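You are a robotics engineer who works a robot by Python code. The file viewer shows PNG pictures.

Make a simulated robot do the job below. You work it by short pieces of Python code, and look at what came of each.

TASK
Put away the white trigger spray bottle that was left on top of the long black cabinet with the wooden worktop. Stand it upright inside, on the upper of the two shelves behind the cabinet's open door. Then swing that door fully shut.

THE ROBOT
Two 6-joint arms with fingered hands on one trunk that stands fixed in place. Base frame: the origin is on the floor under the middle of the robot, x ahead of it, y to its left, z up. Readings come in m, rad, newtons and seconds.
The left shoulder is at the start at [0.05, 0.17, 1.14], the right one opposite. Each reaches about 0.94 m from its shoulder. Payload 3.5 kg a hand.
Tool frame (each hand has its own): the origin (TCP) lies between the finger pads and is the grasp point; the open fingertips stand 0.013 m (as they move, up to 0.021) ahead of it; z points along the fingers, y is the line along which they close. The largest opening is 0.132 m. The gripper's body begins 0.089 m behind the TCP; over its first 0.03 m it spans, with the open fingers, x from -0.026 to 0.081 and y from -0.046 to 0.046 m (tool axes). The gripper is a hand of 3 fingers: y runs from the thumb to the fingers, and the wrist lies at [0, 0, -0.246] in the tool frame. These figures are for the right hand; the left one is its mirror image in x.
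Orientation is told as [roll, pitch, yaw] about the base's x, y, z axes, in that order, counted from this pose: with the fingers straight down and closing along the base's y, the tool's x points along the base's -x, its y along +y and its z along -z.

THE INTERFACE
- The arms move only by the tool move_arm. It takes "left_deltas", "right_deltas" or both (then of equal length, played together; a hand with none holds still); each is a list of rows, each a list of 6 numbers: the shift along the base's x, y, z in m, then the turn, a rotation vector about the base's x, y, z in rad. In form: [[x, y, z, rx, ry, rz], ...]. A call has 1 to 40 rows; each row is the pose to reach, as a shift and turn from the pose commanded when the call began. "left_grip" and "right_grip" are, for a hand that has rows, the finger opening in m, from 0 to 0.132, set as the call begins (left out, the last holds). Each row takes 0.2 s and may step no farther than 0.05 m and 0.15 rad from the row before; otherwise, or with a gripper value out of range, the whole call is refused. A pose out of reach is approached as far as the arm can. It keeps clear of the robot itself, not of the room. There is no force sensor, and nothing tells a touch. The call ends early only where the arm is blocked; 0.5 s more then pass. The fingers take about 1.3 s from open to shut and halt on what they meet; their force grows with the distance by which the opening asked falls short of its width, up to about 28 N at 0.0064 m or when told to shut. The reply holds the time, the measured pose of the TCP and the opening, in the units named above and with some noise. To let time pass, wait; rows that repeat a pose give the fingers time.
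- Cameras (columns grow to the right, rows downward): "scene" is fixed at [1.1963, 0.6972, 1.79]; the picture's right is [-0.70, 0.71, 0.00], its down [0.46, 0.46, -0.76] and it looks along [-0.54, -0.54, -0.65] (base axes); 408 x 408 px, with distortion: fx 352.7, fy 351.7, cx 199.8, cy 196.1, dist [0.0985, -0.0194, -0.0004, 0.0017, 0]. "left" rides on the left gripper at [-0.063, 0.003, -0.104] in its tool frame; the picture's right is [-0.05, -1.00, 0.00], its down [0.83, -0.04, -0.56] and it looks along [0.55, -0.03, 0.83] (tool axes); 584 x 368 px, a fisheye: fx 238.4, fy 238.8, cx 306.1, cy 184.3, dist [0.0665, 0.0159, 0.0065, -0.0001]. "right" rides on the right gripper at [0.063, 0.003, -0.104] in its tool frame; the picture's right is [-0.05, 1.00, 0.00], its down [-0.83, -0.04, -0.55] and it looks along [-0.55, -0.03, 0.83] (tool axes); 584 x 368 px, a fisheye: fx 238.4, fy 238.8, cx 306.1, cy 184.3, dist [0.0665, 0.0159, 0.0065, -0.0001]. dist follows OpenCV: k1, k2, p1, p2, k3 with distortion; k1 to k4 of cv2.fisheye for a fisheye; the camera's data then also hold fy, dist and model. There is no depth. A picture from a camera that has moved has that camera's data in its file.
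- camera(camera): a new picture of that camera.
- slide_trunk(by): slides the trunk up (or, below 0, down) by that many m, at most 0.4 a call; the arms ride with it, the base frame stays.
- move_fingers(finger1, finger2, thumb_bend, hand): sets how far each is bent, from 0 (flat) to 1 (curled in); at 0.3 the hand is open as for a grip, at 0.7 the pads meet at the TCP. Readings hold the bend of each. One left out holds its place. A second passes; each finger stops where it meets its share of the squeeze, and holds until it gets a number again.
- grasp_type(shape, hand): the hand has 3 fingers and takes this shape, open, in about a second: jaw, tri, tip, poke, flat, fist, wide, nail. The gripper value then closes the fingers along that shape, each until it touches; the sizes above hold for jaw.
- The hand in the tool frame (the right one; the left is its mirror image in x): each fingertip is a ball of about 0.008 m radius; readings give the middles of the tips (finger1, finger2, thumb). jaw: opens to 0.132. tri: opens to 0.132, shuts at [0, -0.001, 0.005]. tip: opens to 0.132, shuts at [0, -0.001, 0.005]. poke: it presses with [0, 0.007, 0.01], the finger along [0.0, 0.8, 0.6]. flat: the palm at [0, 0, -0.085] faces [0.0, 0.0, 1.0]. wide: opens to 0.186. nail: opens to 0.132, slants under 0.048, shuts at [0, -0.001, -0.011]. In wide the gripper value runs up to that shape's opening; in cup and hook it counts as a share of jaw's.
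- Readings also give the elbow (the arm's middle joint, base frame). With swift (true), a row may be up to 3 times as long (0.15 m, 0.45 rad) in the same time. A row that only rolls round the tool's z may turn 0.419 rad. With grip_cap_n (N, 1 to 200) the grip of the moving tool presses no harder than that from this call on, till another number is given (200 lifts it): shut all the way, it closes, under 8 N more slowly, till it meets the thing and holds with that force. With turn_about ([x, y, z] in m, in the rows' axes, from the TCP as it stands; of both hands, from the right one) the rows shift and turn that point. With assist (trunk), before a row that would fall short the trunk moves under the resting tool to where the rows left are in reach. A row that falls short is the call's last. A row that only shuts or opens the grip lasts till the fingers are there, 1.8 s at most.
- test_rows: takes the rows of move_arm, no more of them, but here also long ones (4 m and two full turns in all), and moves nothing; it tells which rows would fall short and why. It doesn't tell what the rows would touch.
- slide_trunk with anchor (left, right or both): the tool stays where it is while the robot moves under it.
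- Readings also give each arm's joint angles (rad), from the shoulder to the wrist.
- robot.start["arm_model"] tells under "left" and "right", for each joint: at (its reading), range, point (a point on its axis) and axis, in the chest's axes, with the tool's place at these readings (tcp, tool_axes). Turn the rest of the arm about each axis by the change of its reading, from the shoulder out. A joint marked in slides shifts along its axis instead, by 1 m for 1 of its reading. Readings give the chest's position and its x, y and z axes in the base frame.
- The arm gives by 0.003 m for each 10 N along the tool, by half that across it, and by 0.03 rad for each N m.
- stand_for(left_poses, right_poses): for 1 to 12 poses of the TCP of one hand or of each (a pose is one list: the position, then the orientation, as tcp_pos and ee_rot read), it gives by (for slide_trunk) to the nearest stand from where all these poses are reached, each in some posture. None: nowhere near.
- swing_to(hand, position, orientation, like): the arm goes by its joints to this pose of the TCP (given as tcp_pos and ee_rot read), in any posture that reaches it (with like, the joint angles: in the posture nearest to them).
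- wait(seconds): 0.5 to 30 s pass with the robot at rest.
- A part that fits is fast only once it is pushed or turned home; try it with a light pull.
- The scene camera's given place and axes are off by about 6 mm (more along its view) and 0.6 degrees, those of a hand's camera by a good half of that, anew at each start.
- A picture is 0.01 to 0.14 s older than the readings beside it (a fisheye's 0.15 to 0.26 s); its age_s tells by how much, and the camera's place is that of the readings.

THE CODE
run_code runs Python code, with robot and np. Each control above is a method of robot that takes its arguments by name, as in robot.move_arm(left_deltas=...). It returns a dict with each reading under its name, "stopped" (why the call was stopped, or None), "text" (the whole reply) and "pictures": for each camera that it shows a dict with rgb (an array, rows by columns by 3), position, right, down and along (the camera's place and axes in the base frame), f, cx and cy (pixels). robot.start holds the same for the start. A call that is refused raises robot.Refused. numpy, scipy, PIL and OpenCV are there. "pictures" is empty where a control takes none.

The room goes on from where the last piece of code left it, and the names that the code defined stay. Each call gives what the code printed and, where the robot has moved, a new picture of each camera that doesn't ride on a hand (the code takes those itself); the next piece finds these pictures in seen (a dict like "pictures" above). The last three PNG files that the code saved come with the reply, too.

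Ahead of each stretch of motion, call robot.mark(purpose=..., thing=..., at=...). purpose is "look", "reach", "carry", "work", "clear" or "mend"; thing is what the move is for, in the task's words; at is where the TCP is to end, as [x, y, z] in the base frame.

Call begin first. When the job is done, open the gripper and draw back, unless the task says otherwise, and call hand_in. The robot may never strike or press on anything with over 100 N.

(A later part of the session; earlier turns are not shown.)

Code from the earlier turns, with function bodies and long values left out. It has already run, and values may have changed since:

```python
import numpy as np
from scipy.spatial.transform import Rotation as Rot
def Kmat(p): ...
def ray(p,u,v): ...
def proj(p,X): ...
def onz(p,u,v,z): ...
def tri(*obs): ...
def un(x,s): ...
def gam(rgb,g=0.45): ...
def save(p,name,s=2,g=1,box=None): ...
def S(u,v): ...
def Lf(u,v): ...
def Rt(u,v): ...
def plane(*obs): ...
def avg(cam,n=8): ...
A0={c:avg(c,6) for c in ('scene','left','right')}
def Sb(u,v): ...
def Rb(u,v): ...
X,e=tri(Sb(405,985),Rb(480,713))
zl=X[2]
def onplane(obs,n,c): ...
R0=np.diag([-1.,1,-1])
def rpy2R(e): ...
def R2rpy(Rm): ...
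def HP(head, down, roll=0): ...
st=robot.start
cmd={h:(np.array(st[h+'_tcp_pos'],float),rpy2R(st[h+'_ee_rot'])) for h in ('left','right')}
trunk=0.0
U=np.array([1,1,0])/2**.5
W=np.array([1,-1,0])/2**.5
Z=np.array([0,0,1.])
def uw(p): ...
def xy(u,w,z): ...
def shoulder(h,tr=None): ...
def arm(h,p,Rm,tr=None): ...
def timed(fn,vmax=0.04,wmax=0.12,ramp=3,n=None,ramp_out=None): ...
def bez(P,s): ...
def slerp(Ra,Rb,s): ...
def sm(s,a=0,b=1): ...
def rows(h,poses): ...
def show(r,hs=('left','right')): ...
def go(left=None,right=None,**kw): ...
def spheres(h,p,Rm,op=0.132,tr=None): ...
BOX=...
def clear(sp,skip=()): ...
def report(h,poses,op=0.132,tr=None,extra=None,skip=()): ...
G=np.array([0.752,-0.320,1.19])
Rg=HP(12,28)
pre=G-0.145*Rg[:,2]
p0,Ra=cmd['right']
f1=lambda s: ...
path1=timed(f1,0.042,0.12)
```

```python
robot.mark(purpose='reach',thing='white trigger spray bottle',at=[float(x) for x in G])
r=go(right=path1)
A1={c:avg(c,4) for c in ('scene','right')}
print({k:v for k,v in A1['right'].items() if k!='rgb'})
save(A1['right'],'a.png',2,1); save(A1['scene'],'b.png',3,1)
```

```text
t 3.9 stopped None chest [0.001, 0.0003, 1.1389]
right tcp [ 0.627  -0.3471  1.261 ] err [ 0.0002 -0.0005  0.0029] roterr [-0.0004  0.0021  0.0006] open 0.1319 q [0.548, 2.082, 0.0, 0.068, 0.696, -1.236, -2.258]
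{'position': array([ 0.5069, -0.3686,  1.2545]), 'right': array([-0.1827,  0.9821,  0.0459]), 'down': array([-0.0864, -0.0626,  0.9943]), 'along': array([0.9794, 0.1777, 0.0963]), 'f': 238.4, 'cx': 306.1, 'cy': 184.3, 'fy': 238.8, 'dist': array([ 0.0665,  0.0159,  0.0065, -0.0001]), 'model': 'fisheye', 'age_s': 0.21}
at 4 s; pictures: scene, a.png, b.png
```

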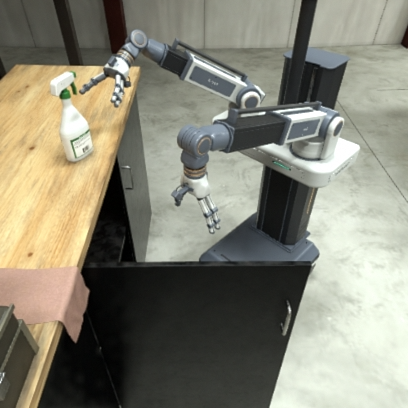

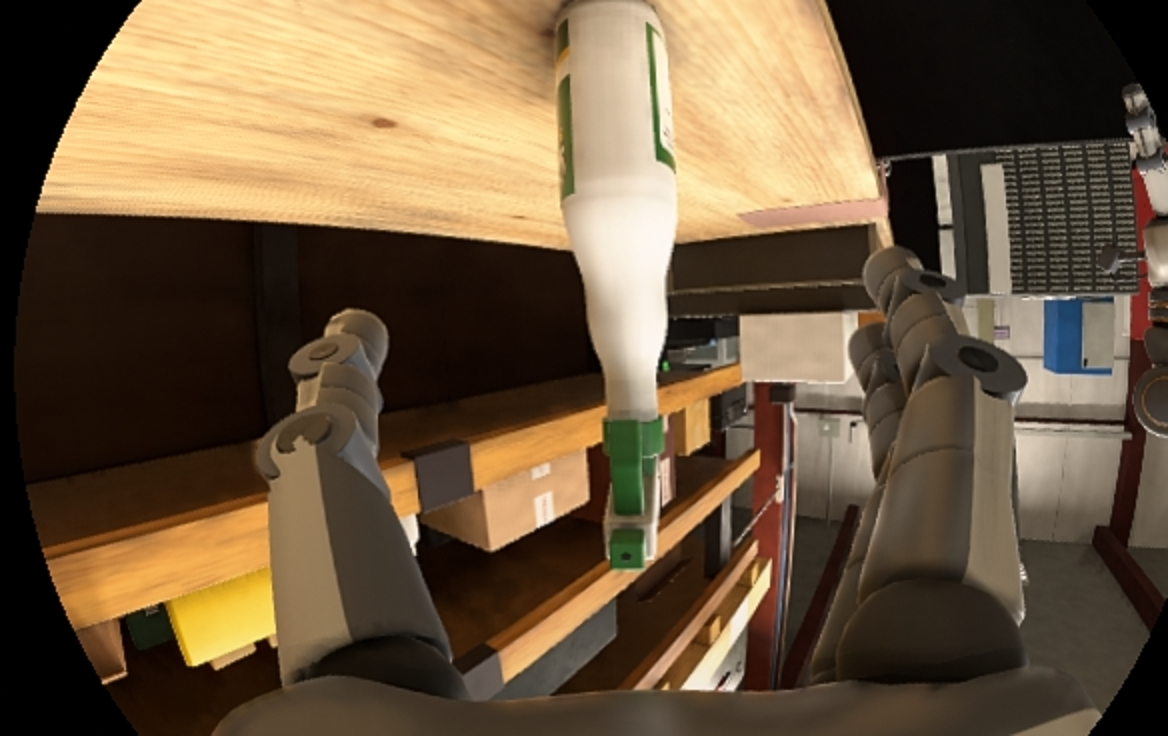

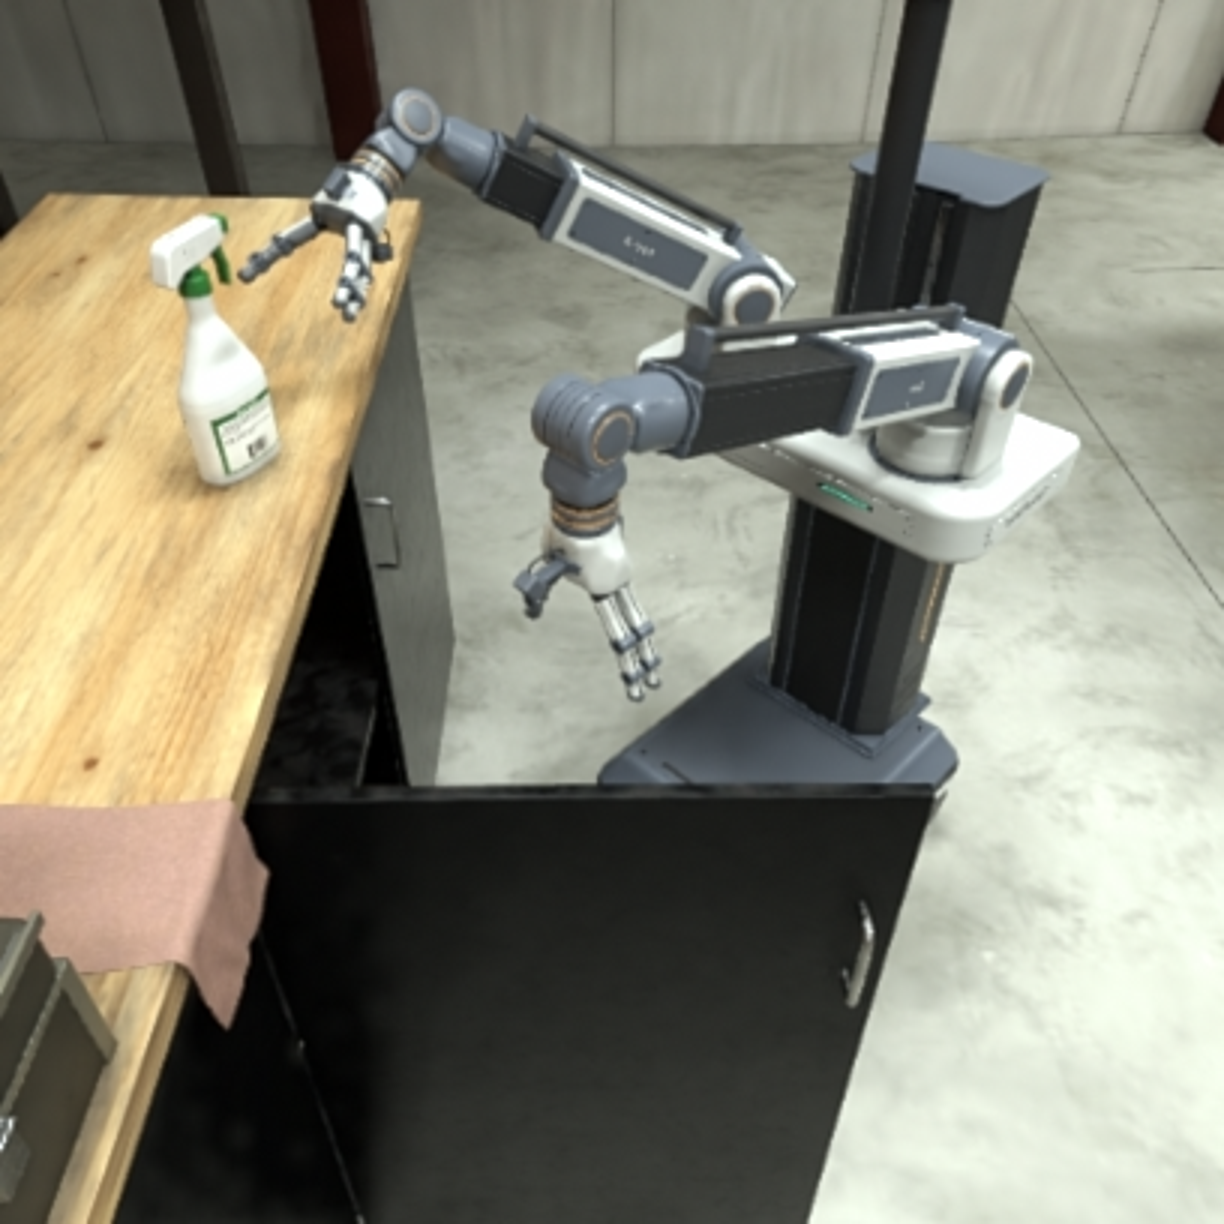

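```python
def R1(u,v): return (A1['right'],un(u,2),un(v,2))
save(A1['right'],'a.png',6,1.2,(260,0,360,130)); save(A1['right'],'b.png',6,1,(270,150,370,300))
print('nozzle',tri(R1(626,555),Sb(400,140)))
print('trigger tip',tri(R1(628,455),Sb(405,345)))
print('collar',tri(R1(633,438),Sb(302,352)))
print('knot',tri(R1(384,123),S(95,444)))
print('label top near',tri(R1(656,160),Sb(547,700)))
print('label bot near',tri(R1(646,22),Sb(574,878)))
print('label top far',tri(R1(676,178),Sb(355,805)))
print('label bot far',tri(R1(664,42),Sb(405,985),Rb(480,713)))
for z in (1.09,1.095,1.1): print(z,[uw(onz(*R1(*q),z)) for q in [(818,0),(850,100),(875,180)]])
```

```text
nozzle (array([ 0.6994, -0.3318,  1.3611]), [0.0035, 0.0035])
trigger tip (array([ 0.7164, -0.3242,  1.3117]), [0.0037, 0.0037])
collar (array([ 0.7531, -0.315 ,  1.3182]), [0.0014, 0.0014])
knot (array([ 0.85  , -0.4696,  1.1012]), [0.0041, 0.0041])
label top near (array([ 0.7049, -0.3097,  1.1841]), [0.0007, 0.0007])
label bot near (array([ 0.7079, -0.3108,  1.1139]), [0.0029, 0.0029])
label top far (array([ 0.7808, -0.2837,  1.1778]), [0.0127, 0.0127])
label bot far (array([ 0.7792, -0.2864,  1.1054]), [0.0263, 0.0143, 0.0152])
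1.09 [array([0.3371, 0.6461, 1.09  ]), array([0.4728, 0.6489, 1.09  ]), array([0.7194, 0.6492, 1.09  ])]
1.095 [array([0.3298, 0.6453, 1.095 ]), array([0.4614, 0.648 , 1.095 ]), array([0.7005, 0.6483, 1.095 ])]
1.1 [array([0.3225, 0.6445, 1.1   ]), array([0.45  , 0.6471, 1.1   ]), array([0.6816, 0.6474, 1.1   ])]
at 4 s; pictures: a.png, b.png
```

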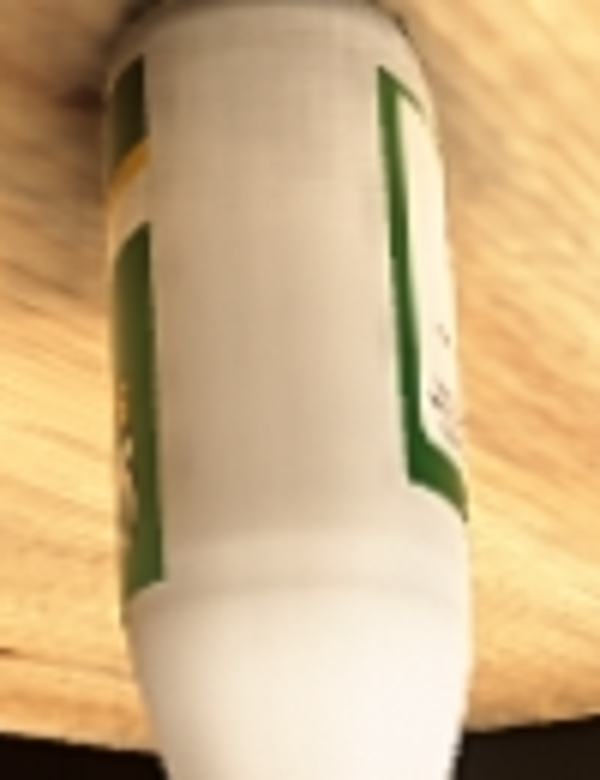

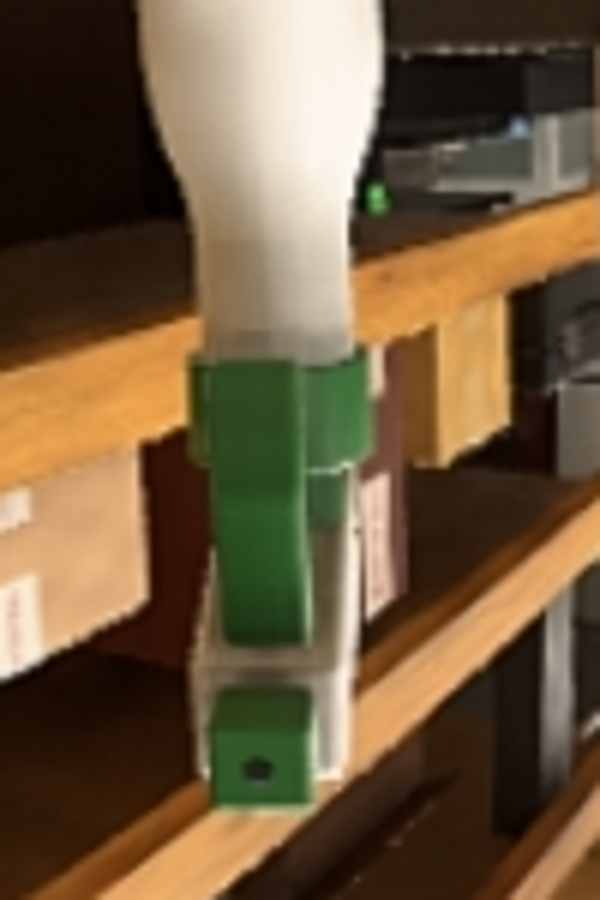

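```python
def Rc(u,v): return (A1['right'],260+un(u,6),un(v,6))
hd=np.radians(16); ax=np.array([np.cos(hd),np.sin(hd),0]); ay=np.array([-np.sin(hd),np.cos(hd),0])
C=np.array([0.752,-0.319,0])
for a,b in [((104,150),(444,150)),((110,400),(460,400)),((120,560),(468,560))]:
    pa=onplane(Rc(*a),ax,C@ax-0.01); pb=onplane(Rc(*b),ax,C@ax-0.01); print(pa,pb,'thick',(pb-pa)@ay,'mid off',((pa+pb)/2-C)@ay)
for q in [(145,52),(378,66),(408,482),(162,582),(290,0),(300,590)]:
    X=onplane(Rc(*q),ax,C@ax-0.042); print(q,X,(X-C)@ay)
r=robot.camera(camera='right'); print(r.keys())
```

```text
[ 0.7501 -0.3485  1.103 ] [ 0.7333 -0.2901  1.1095] thick 0.06076461948791073 mid off 0.0025650026100975452
[ 0.7501 -0.3486  1.1531] [ 0.7335 -0.2906  1.1582] thick 0.060297191936743 mid off 0.0022391188397268154
[ 0.7499 -0.3478  1.1826] [ 0.7336 -0.291   1.1868] thick 0.05904555460555002 mid off 0.002439833442525506
(145, 52) [ 0.7156 -0.3445  1.1057] -0.014479104704190903
(378, 66) [ 0.7055 -0.3093  1.1127] 0.022088259826361537
(408, 482) [ 0.7055 -0.3091  1.1835] 0.022307499889040037
(162, 582) [ 0.7157 -0.3446  1.1962] -0.014615248057985307
(290, 0) [ 0.7091 -0.3219  1.0986] 0.009006050054882302
(300, 590) [ 0.7101 -0.3251  1.199 ] 0.005693314169310172
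dict_keys(['stopped', 'text', 'taken', 'pictures'])
at 4 s; pictures: none, as the robot has not moved
```

```python
cmd['right']=(cmd['right'][0]+[0,0,0.003],cmd['right'][1])   # the start's aim was 3 mm over the reading
G=np.array([0.752,-0.3168,1.178]); Rg=HP(14,28); p0,Ra=cmd['right']
path2=timed(lambda s:(p0+(G-p0)*s,slerp(Ra,Rg,sm(s,0,.6))),0.032,0.1,ramp=2,ramp_out=4)
robot.mark(purpose='reach',thing='white trigger spray bottle',at=[float(x) for x in G])
r=go(right=path2,right_grip=0.11)
A2=avg('right',2); save(A2,'a.png',2,1)
if not r['stopped'] and np.linalg.norm(np.array(r['right_tcp_pos'])-G)<0.004:
    r=go(right=[(G,Rg)],right_grip=0.0); print(r['right_fingertips'],r['right_bend'])
    rG=r
    A3={c:avg(c,3) for c in ('scene','right')}; save(A3['right'],'b.png',2,1); save(A3['scene'],'c.png',8,1,(30,40,160,180))
```

```text
t 6.0 stopped None chest [0.0011, 0.0003, 1.1389]
right tcp [ 0.7525 -0.3156  1.1771] err [ 0.0005  0.0012 -0.0009] roterr [ 0.0032 -0.0032  0.0051] open 0.1081 q [0.387, 1.854, 0.0, 0.131, 0.682, -0.983, -2.323]
t 9.7 stopped None chest [0.0013, 0.0004, 1.1388]
right tcp [ 0.7524 -0.3161  1.1773] err [ 0.0004  0.0007 -0.0007] roterr [ 0.0032 -0.0032  0.0031] open 0.0494 q [0.389, 1.854, 0.0, 0.131, 0.684, -0.986, -2.325]
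[[0.0121, 0.0317, 0.0045], [-0.0122, 0.0321, 0.0049], [0.0001, -0.0345, 0.0033]] [0.56, 0.56, 0.54]
at 10 s; pictures: scene, a.png, b.png, c.png
```

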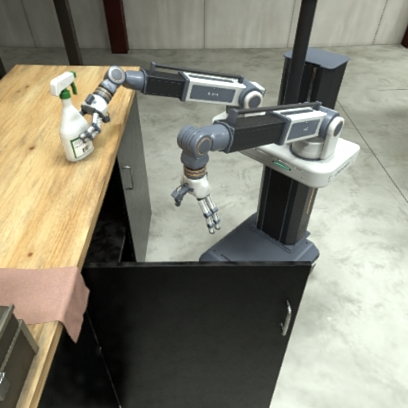

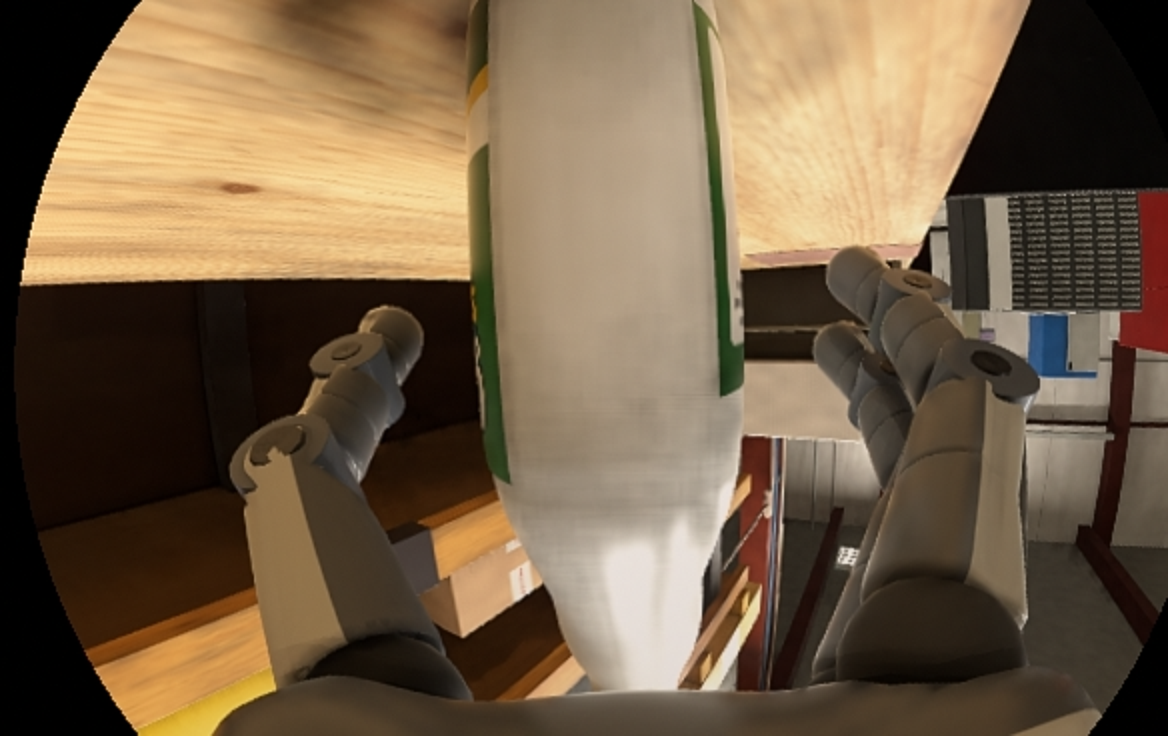

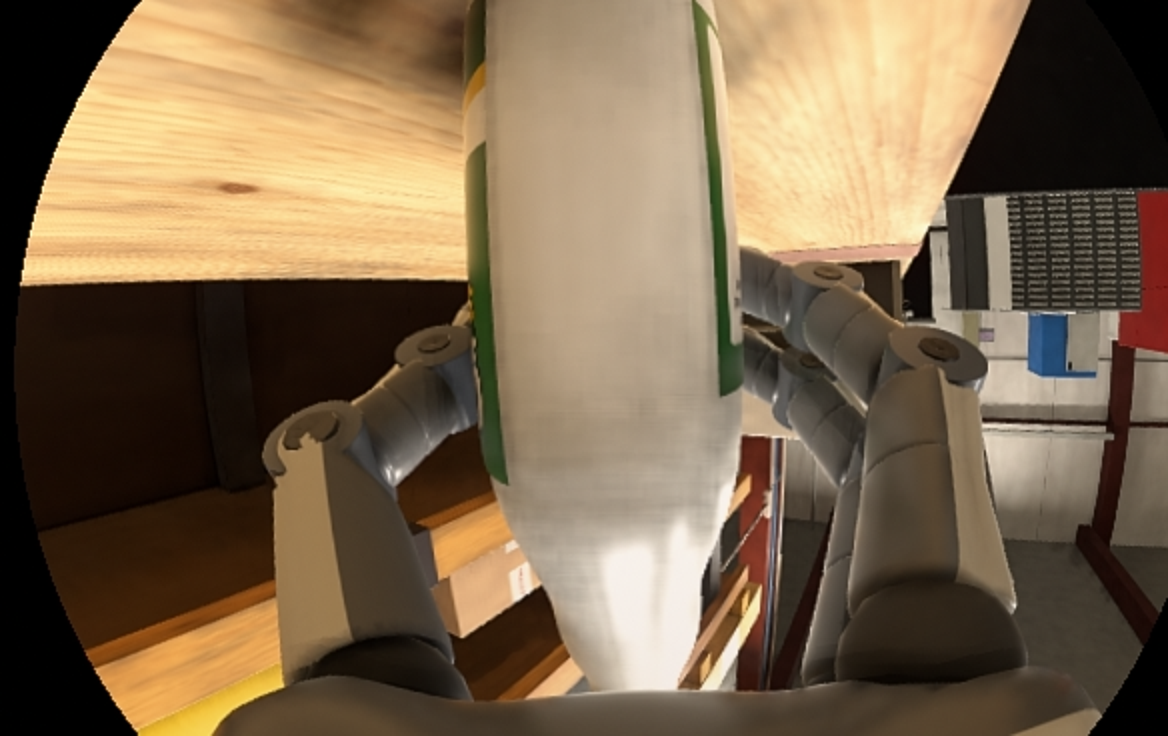

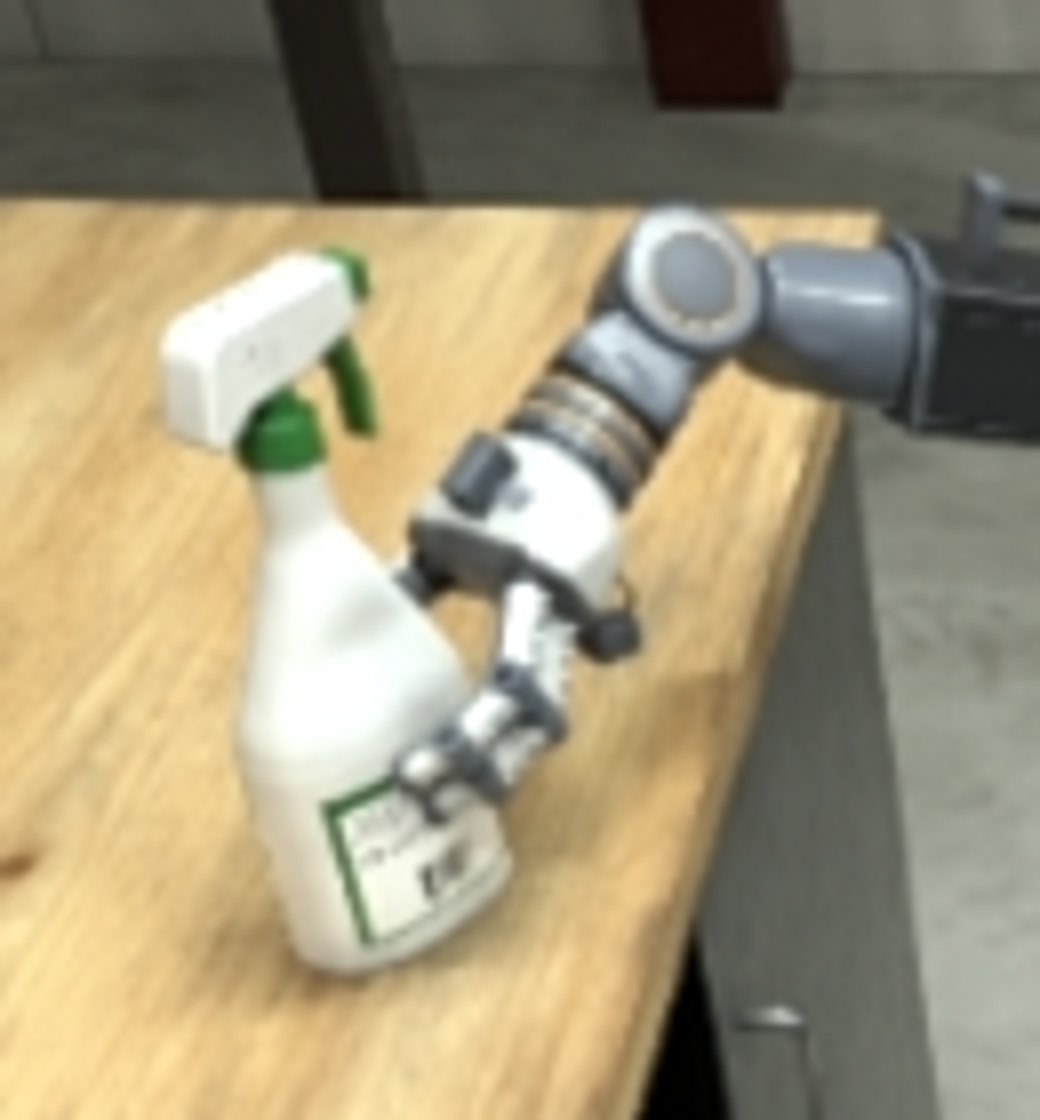

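```python
def R2(u,v): return (A2,un(u,2),un(v,2))
print('knot',tri(R1(384,123),R2(239,188)),tri(R1(384,123),R2(239,188),S(95,444)))
for z in (1.09,1.095,1.1): print(z,[uw(onz(*R2(*q),z)) for q in [(1030,0),(990,100),(945,195)]])
def bottle(p,Rm):
    D=Rm@Rg.T; out=[]
    for a,z,r in [(-.024,-.055,.029),(.024,-.055,.029),(-.024,0,.029),(.024,0,.029),(0,.08,.03),(-.04,.18,.018),(.025,.18,.02)]:
        out.append((p+D@np.array([a*np.cos(.244),a*np.sin(.244),z]),r))
    return out
BOX['worktop'][0][1]=0.648
E=xy(0.39,0.548,1.205); Re=HP(-10,28)
path3=timed(lambda s:(bez([G,G+[0,0,0.055],G+[-0.02,0.03,0.04],E+[0.015,-0.06,0.012],E],s),slerp(Rg,Re,sm(s,0.2,1))),0.032,0.08,ramp=4,ramp_out=3)
report('right',path3,0.05,extra=bottle)
print(robot.test_rows(right_deltas=rows('right',path3))['text'])
for dz in (-0.1,-0.2,-0.3,-0.4):
    print(dz,clear(spheres('right',E+[0,0,dz],Re,0.05,dz)+bottle(E+[0,0,dz],Re)))
    print('   left',clear(spheres('left',cmd['left'][0]+[0,0,dz],cmd['left'][1],0.132,dz)))
```

```text
knot (array([ 0.8517, -0.4682,  1.0966]), [0.0, 0.0]) (array([ 0.8503, -0.469 ,  1.0997]), [0.0026, 0.0031, 0.0057])
1.09 [array([0.3396, 0.644 , 1.09  ]), array([0.4073, 0.6438, 1.09  ]), array([0.5728, 0.6455, 1.09  ])]
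1.095 [array([0.3313, 0.6468, 1.095 ]), array([0.3947, 0.6467, 1.095 ]), array([0.55  , 0.6482, 1.095 ])]
1.1 [array([0.3229, 0.6497, 1.1   ]), array([0.3822, 0.6496, 1.1   ]), array([0.5271, 0.651 , 1.1   ])]
0 [ 0.752 -0.317  1.182] L 0.553 yaw -22 pit 17 bend 57 worktop 0.001
1 [ 0.751 -0.316  1.193] L 0.555 yaw -22 pit 18 bend 57 worktop 0.012
2 [ 0.747 -0.308  1.208] L 0.553 yaw -21 pit 19 bend 58 worktop 0.027
3 [ 0.735 -0.286  1.217] L 0.534 yaw -19 pit 21 bend 57 worktop 0.036
4 [ 0.723 -0.261  1.218] L 0.510 yaw -14 pit 22 bend 54 worktop 0.037
5 [ 0.711 -0.236  1.218] L 0.490 yaw -10 pit 23 bend 53 worktop 0.037
6 [ 0.699 -0.209  1.216] L 0.473 yaw -5 pit 24 bend 52 worktop 0.035
7 [ 0.687 -0.181  1.214] L 0.462 yaw 1 pit 24 bend 52 worktop 0.035
8 [ 0.677 -0.154  1.211] L 0.454 yaw 6 pit 24 bend 54 worktop 0.043
9 [ 0.669 -0.13   1.208] L 0.450 yaw 11 pit 24 bend 56 worktop 0.056
10 [ 0.664 -0.116  1.206] L 0.449 yaw 13 pit 24 bend 56 worktop 0.064
11 [ 0.663 -0.112  1.205] L 0.449 yaw 14 pit 24 bend 56 worktop 0.067
every row is in reach
right fingertips at the last pose, as now bent (base frame): [[0.667, -0.08, 1.191], [0.678, -0.082, 1.213], [0.66, -0.147, 1.202]]
-0.1 {'worktop': 0.0514910347248123, 'shutdoor': 0.2273823271296216, 'handle': 0.2958381742063558, 'shelf': 0.488216306592121, 'side': 0.32769775485482894, 'opendoor': 0.31224097046361987, 'ohandle': 0.5404222613959465}
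   left {'worktop': 0.21542084518306756, 'shutdoor': 0.4785819431998619, 'handle': 0.49434990205787077, 'shelf': 0.508470124458314, 'side': 0.28152466499591566, 'opendoor': 0.06959464722675814, 'ohandle': 0.21950624176528272}
-0.2 {'worktop': 0.06562455638506805, 'shutdoor': 0.2188770185773345, 'handle': 0.25611839458937213, 'shelf': 0.3923225697785428, 'side': 0.32769775485482894, 'opendoor': 0.31224097046361987, 'ohandle': 0.5115625211618969}
   left {'worktop': 0.22202240175558335, 'shutdoor': 0.4785819431998619, 'handle': 0.48841000552187136, 'shelf': 0.4284418010511833, 'side': 0.28004942551178913, 'opendoor': 0.06959464722675814, 'ohandle': 0.20645780468908126}
-0.3 {'worktop': 0.059516237316947454, 'shutdoor': 0.2188770185773345, 'handle': 0.2295456132200494, 'shelf': 0.2988913048630521, 'side': 0.32769775485482894, 'opendoor': 0.31224097046361987, 'ohandle': 0.5007578683410779}
   left {'worktop': 0.22078711198642648, 'shutdoor': 0.4785819431998619, 'handle': 0.48841000552187136, 'shelf': 0.3583354446645504, 'side': 0.28004942551178913, 'opendoor': 0.06959464722675814, 'ohandle': 0.20645780468908126}
-0.4 {'worktop': 0.08593786856948321, 'shutdoor': 0.2188770185773345, 'handle': 0.2288264742514312, 'shelf': 0.21081807230647767, 'side': 0.32769775485482894, 'opendoor': 0.31224097046361987, 'ohandle': 0.4961656835054917}
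   left {'worktop': 0.24524876789044658, 'shutdoor': 0.4785819431998619, 'handle': 0.4884077369450431, 'shelf': 0.30487151592156786, 'side': 0.28004942551178913, 'opendoor': 0.06959464722675814, 'ohandle': 0.21134126403318432}
at 10 s; pictures: scene
```

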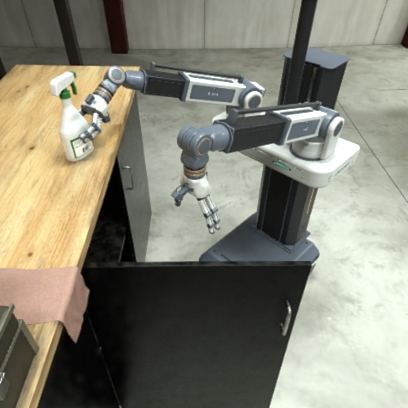

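```python
PL=xy(0.40,0.825,0.632)
robot.mark(purpose='carry',thing='white trigger spray bottle',at=[float(x) for x in PL])
r=go(right=path3); print(r['right_fingertips'])
A4={c:avg(c,3) for c in ('scene','right')}; save(A4['right'],'a.png',2,0.8); save(A4['scene'],'b.png',3,1)
```

```text
t 12.5 stopped None chest [0.0016, 0.0006, 1.1388]
right tcp [ 0.6625 -0.1106  1.2042] err [-0.0008  0.0011 -0.0008] roterr [-0.0025 -0.0005  0.0061] open 0.0495 q [-0.236, 1.99, 0.0, 0.024, -0.431, -0.986, -1.124]
[[0.0121, 0.0317, 0.0045], [-0.0122, 0.0321, 0.0049], [0.0001, -0.0345, 0.0033]]
at 13 s; pictures: scene, a.png, b.png
```

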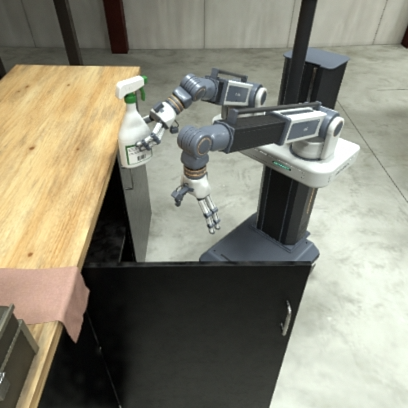

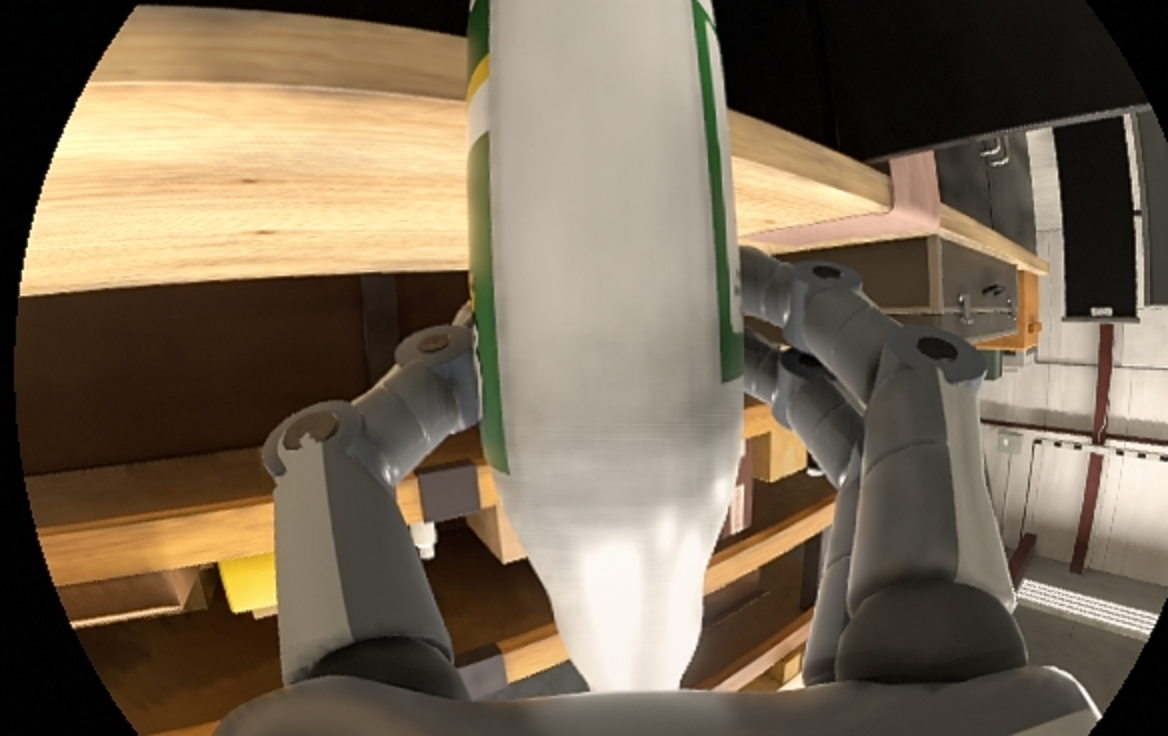

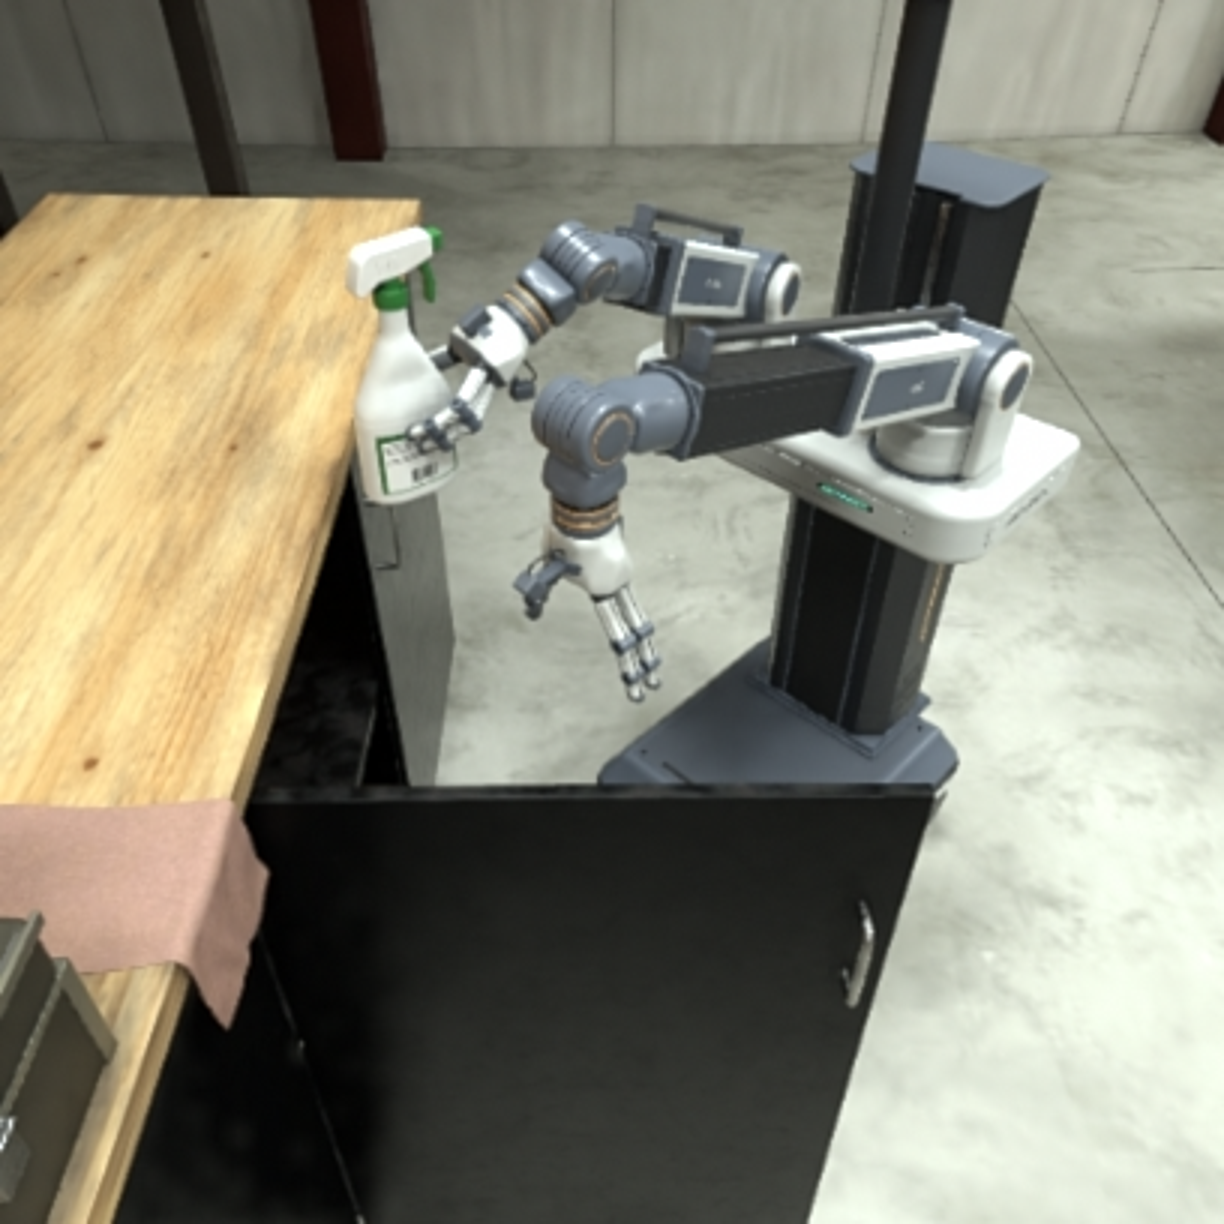

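```python
def R4(u,v): return (A4['right'],un(u,2),un(v,2))
ed=[uw(onz(*R4(*q),1.0965)) for q in [(100,82),(300,87),(460,99),(740,158),(885,207)]]; print(ed)
print('underside',[uw(onplane(R4(*q),W,0.648)) for q in [(140,5),(460,36),(740,112)]])
if min(e[1] for e in ed)>0.635:
    robot.mark(purpose='carry',thing='white trigger spray bottle',at=[float(x) for x in PL])
    r=robot.slide_trunk(by=-0.4); trunk-=0.4
    for h in cmd: cmd[h]=(cmd[h][0]+[0,0,-0.4],cmd[h][1])
    show(r)
    A5={c:avg(c,5) for c in ('scene','right','left')}; save(A5['right'],'a.png',2,0.4); save(A5['scene'],'b.png',3,0.6); save(A5['left'],'c.png',2,0.5)
```

```text
[array([0.2365, 0.6446, 1.0965]), array([0.3124, 0.6454, 1.0965]), array([0.3786, 0.6419, 1.0965]), array([0.5542, 0.6407, 1.0965]), array([0.7672, 0.6411, 1.0965])]
underside [array([0.2457, 0.648 , 1.0617]), array([0.3797, 0.648 , 1.0606]), array([0.5671, 0.648 , 1.059 ])]
t 17.7 stopped None chest [0.0014, 0.0001, 0.7404]
left tcp [0.682  0.1709 0.6874] err [-0.0014  0.0008  0.0013] roterr [0.    0.002 0.   ] open 0.1319 q [0.0, 1.871, 0.0, 0.241, 0.0, -1.871, 1.571]
right tcp [ 0.6633 -0.1112  0.8053] err [0.     0.0005 0.0003] roterr [-0.0006  0.0022 -0.0032] open 0.0495 q [-0.239, 1.988, 0.0, 0.026, -0.44, -0.99, -1.115]
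at 18 s; pictures: scene, a.png, b.png, c.png
```

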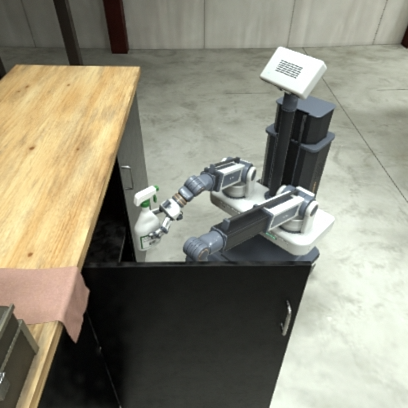

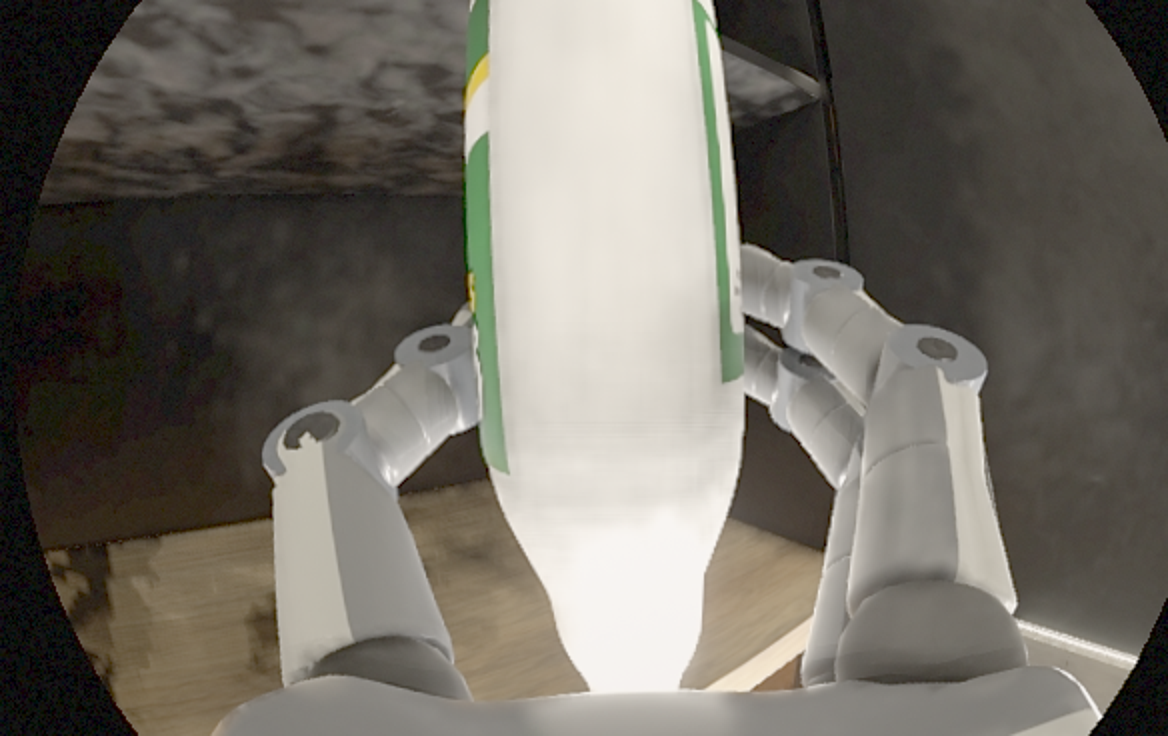

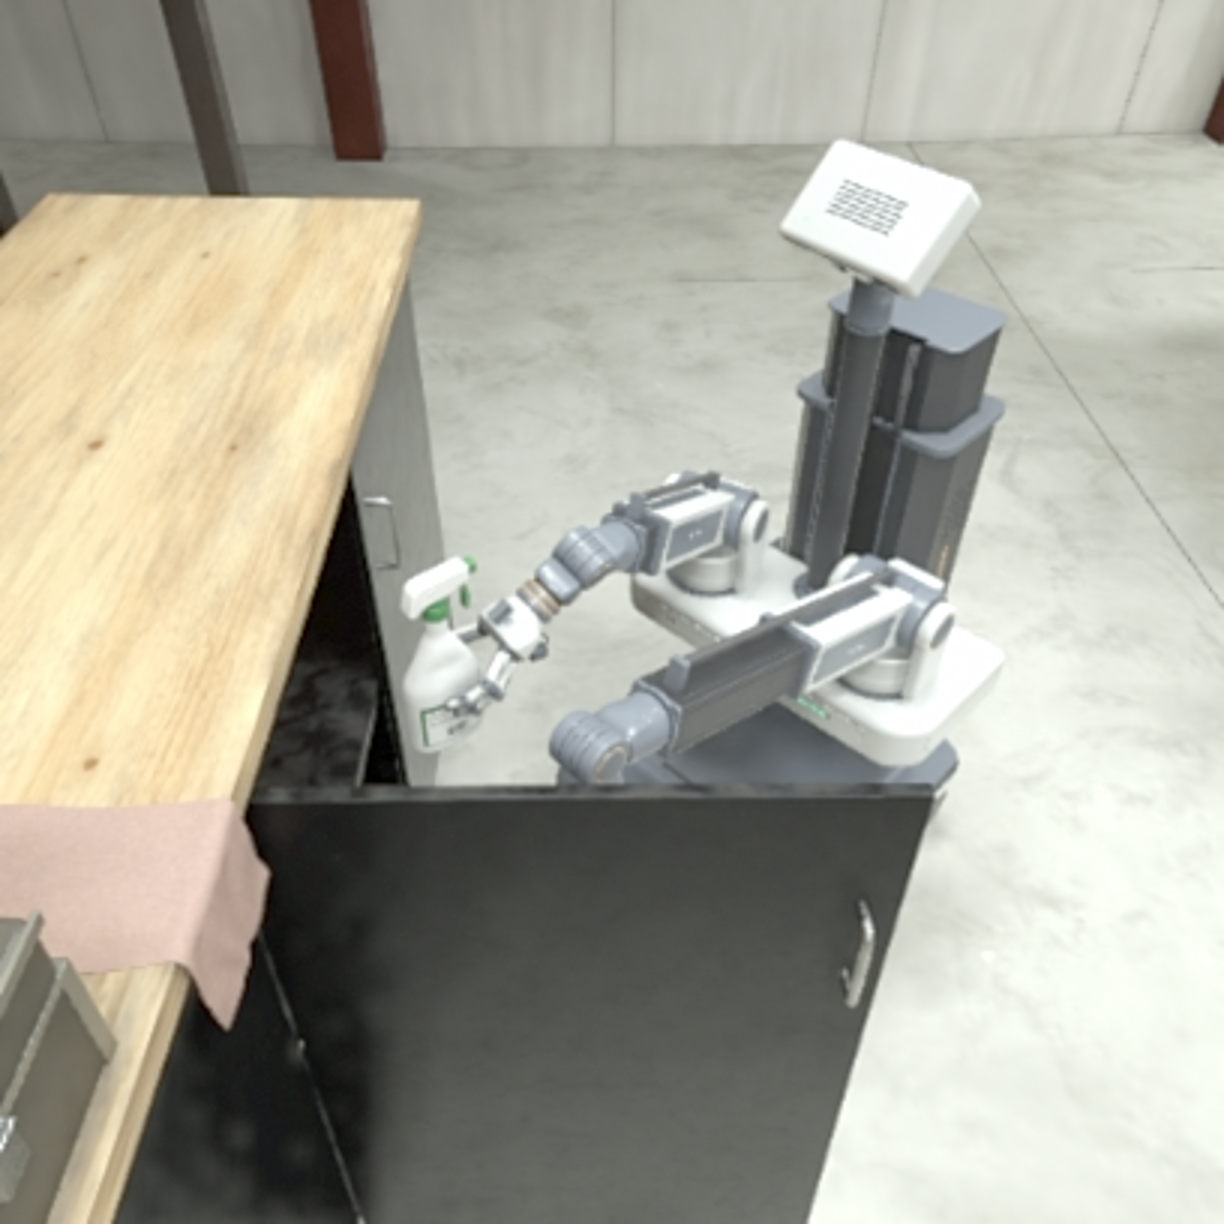

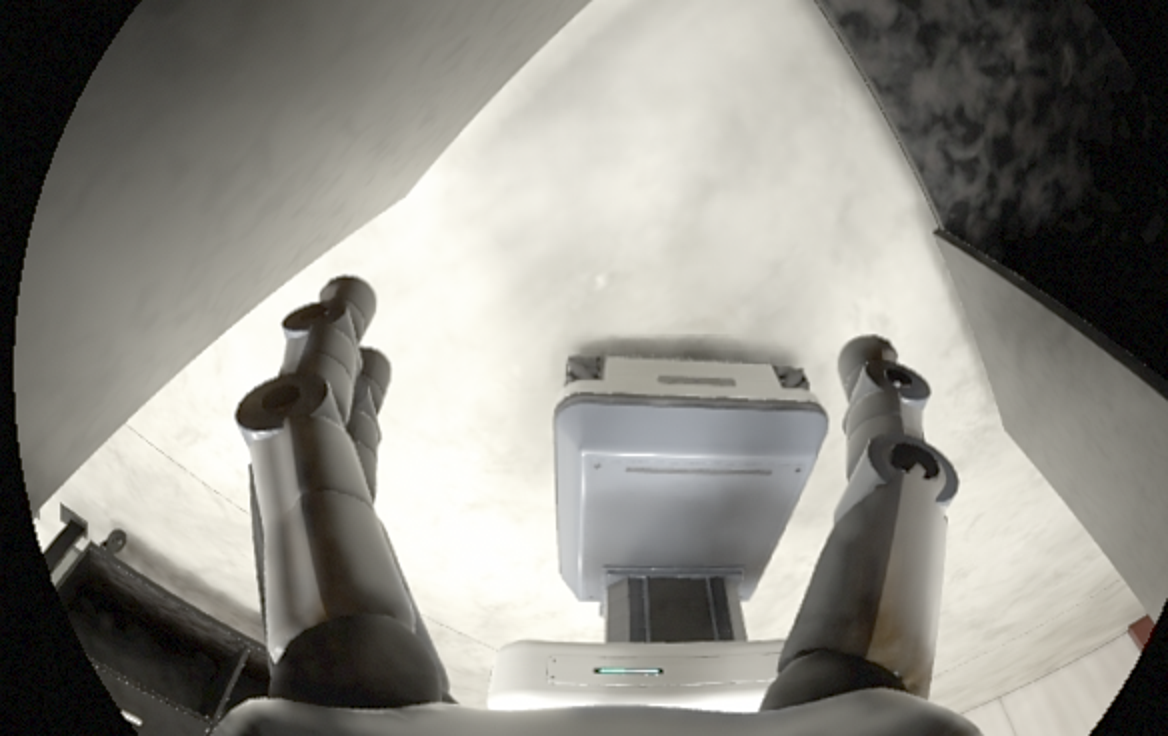

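```python
def R5(u,v): return (A5['right'],un(u,2),un(v,2))
def L5(u,v): return (A5['left'],un(u,2),un(v,2))
save(A5['right'],'a.png',10,0.4,(350,0,440,80)); save(A0['right'],'b.png',10,0.4,(270,130,360,220))
for z in (0.54,0.55,0.56):
    print(z,'front',[uw(onz(*R5(*q),z))[:2] for q in [(725,50),(815,97)]],[uw(onz(*Rt(*q),z))[:2] for q in [(328,123),(500,252),(655,374)]])
    print(z,'back',[uw(onz(*R5(*q),z))[:2] for q in [(45,205),(250,196),(455,196)]],[uw(onz(*Rt(*q),z))[:2] for q in [(50,245),(490,525)]])
X,e=tri(Rt(836,70),Lf(472,156),L5(406,197)); print('open door bottom free',uw(X),e)
X,e=tri(Rt(440,92),Lf(843,180),L5(935,232)); print('shut door bottom',uw(X),e)
X,e=tri(Lf(582,277),L5(567,357)); print('base corner',X,e)
X,e=tri(Lf(585,292),L5(570,400)); print('base corner2',X,e)
H=PL+[0,0,0.022]; Rp=HP(-22,28); p0,Ra=cmd['right']
path4=timed(lambda s:(bez([p0,p0+[0.03,-0.03,-0.075],H+[-0.05,0.045,0.035],H],s),slerp(Ra,Rp,s)),0.036,0.08,ramp=3,ramp_out=4)
report('right',path4,0.05,extra=bottle)
print(robot.test_rows(right_deltas=rows('right',path4))['text'])
```

```text
0.54 front [array([0.653, 0.731]), array([0.811 , 0.7352])] [array([0.1425, 0.7102]), array([0.4495, 0.7081]), array([0.7617, 0.7102])]
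0.54 back [array([-0.1571,  1.3593]), array([0.1951, 1.3587]), array([0.565 , 1.3345])] [array([-0.3343,  1.2834]), array([0.7791, 1.2357])]
0.55 front [array([0.6402, 0.72  ]), array([0.7921, 0.724 ])] [array([0.1467, 0.7058]), array([0.449 , 0.7038]), array([0.7564, 0.7058])]
0.55 back [array([-0.1385,  1.3238]), array([0.2001, 1.3233]), array([0.5556, 1.3   ])] [array([-0.3226,  1.2702]), array([0.7735, 1.2232])]
0.56 front [array([0.6274, 0.7089]), array([0.7731, 0.7127])] [array([0.151 , 0.7015]), array([0.4484, 0.6995]), array([0.751 , 0.7015])]
0.56 back [array([-0.1199,  1.2884]), array([0.205 , 1.2879]), array([0.5462, 1.2655])] [array([-0.311 ,  1.2569]), array([0.7679, 1.2107])]
open door bottom free [0.7525 0.0519 0.0581] [0.0024, 0.0041, 0.0018]
shut door bottom [0.1363 0.6866 0.0806] [0.002, 0.002, 0.0035]
base corner [0.2642 0.2315 0.0415] [0.0031, 0.0031]
base corner2 [0.3046 0.2139 0.2233] [0.0016, 0.0016]
0 [ 0.665 -0.114  0.8  ] L 0.449 yaw 13 pit 23 bend 56 worktop 0.087
1 [ 0.673 -0.121  0.787] L 0.450 yaw 12 pit 21 bend 54 worktop 0.090
2 [ 0.687 -0.135  0.768] L 0.456 yaw 11 pit 18 bend 51 worktop 0.096
3 [ 0.708 -0.154  0.749] L 0.468 yaw 8 pit 15 bend 48 worktop 0.108
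4 [ 0.729 -0.174  0.732] L 0.484 yaw 6 pit 13 bend 46 shelf 0.105
5 [ 0.751 -0.195  0.718] L 0.502 yaw 4 pit 11 bend 43 shelf 0.084
6 [ 0.774 -0.216  0.705] L 0.523 yaw 2 pit 9 bend 41 shelf 0.071
7 [ 0.797 -0.237  0.692] L 0.545 yaw -0 pit 7 bend 39 shelf 0.058
8 [ 0.82  -0.259  0.68 ] L 0.568 yaw -2 pit 6 bend 38 shelf 0.046
9 [ 0.841 -0.277  0.67 ] L 0.589 yaw -3 pit 4 bend 36 shelf 0.036
10 [ 0.855 -0.29   0.661] L 0.605 yaw -4 pit 3 bend 36 shelf 0.027
11 [ 0.863 -0.298  0.656] L 0.614 yaw -4 pit 3 bend 35 shelf 0.022
12 [ 0.866 -0.301  0.654] L 0.617 yaw -5 pit 3 bend 35 shelf 0.020
every row is in reach
right fingertips at the last pose, as now bent (base frame): [[0.876, -0.27, 0.64], [0.886, -0.275, 0.661], [0.855, -0.334, 0.651]]
at 18 s; pictures: scene, a.png, b.png
```

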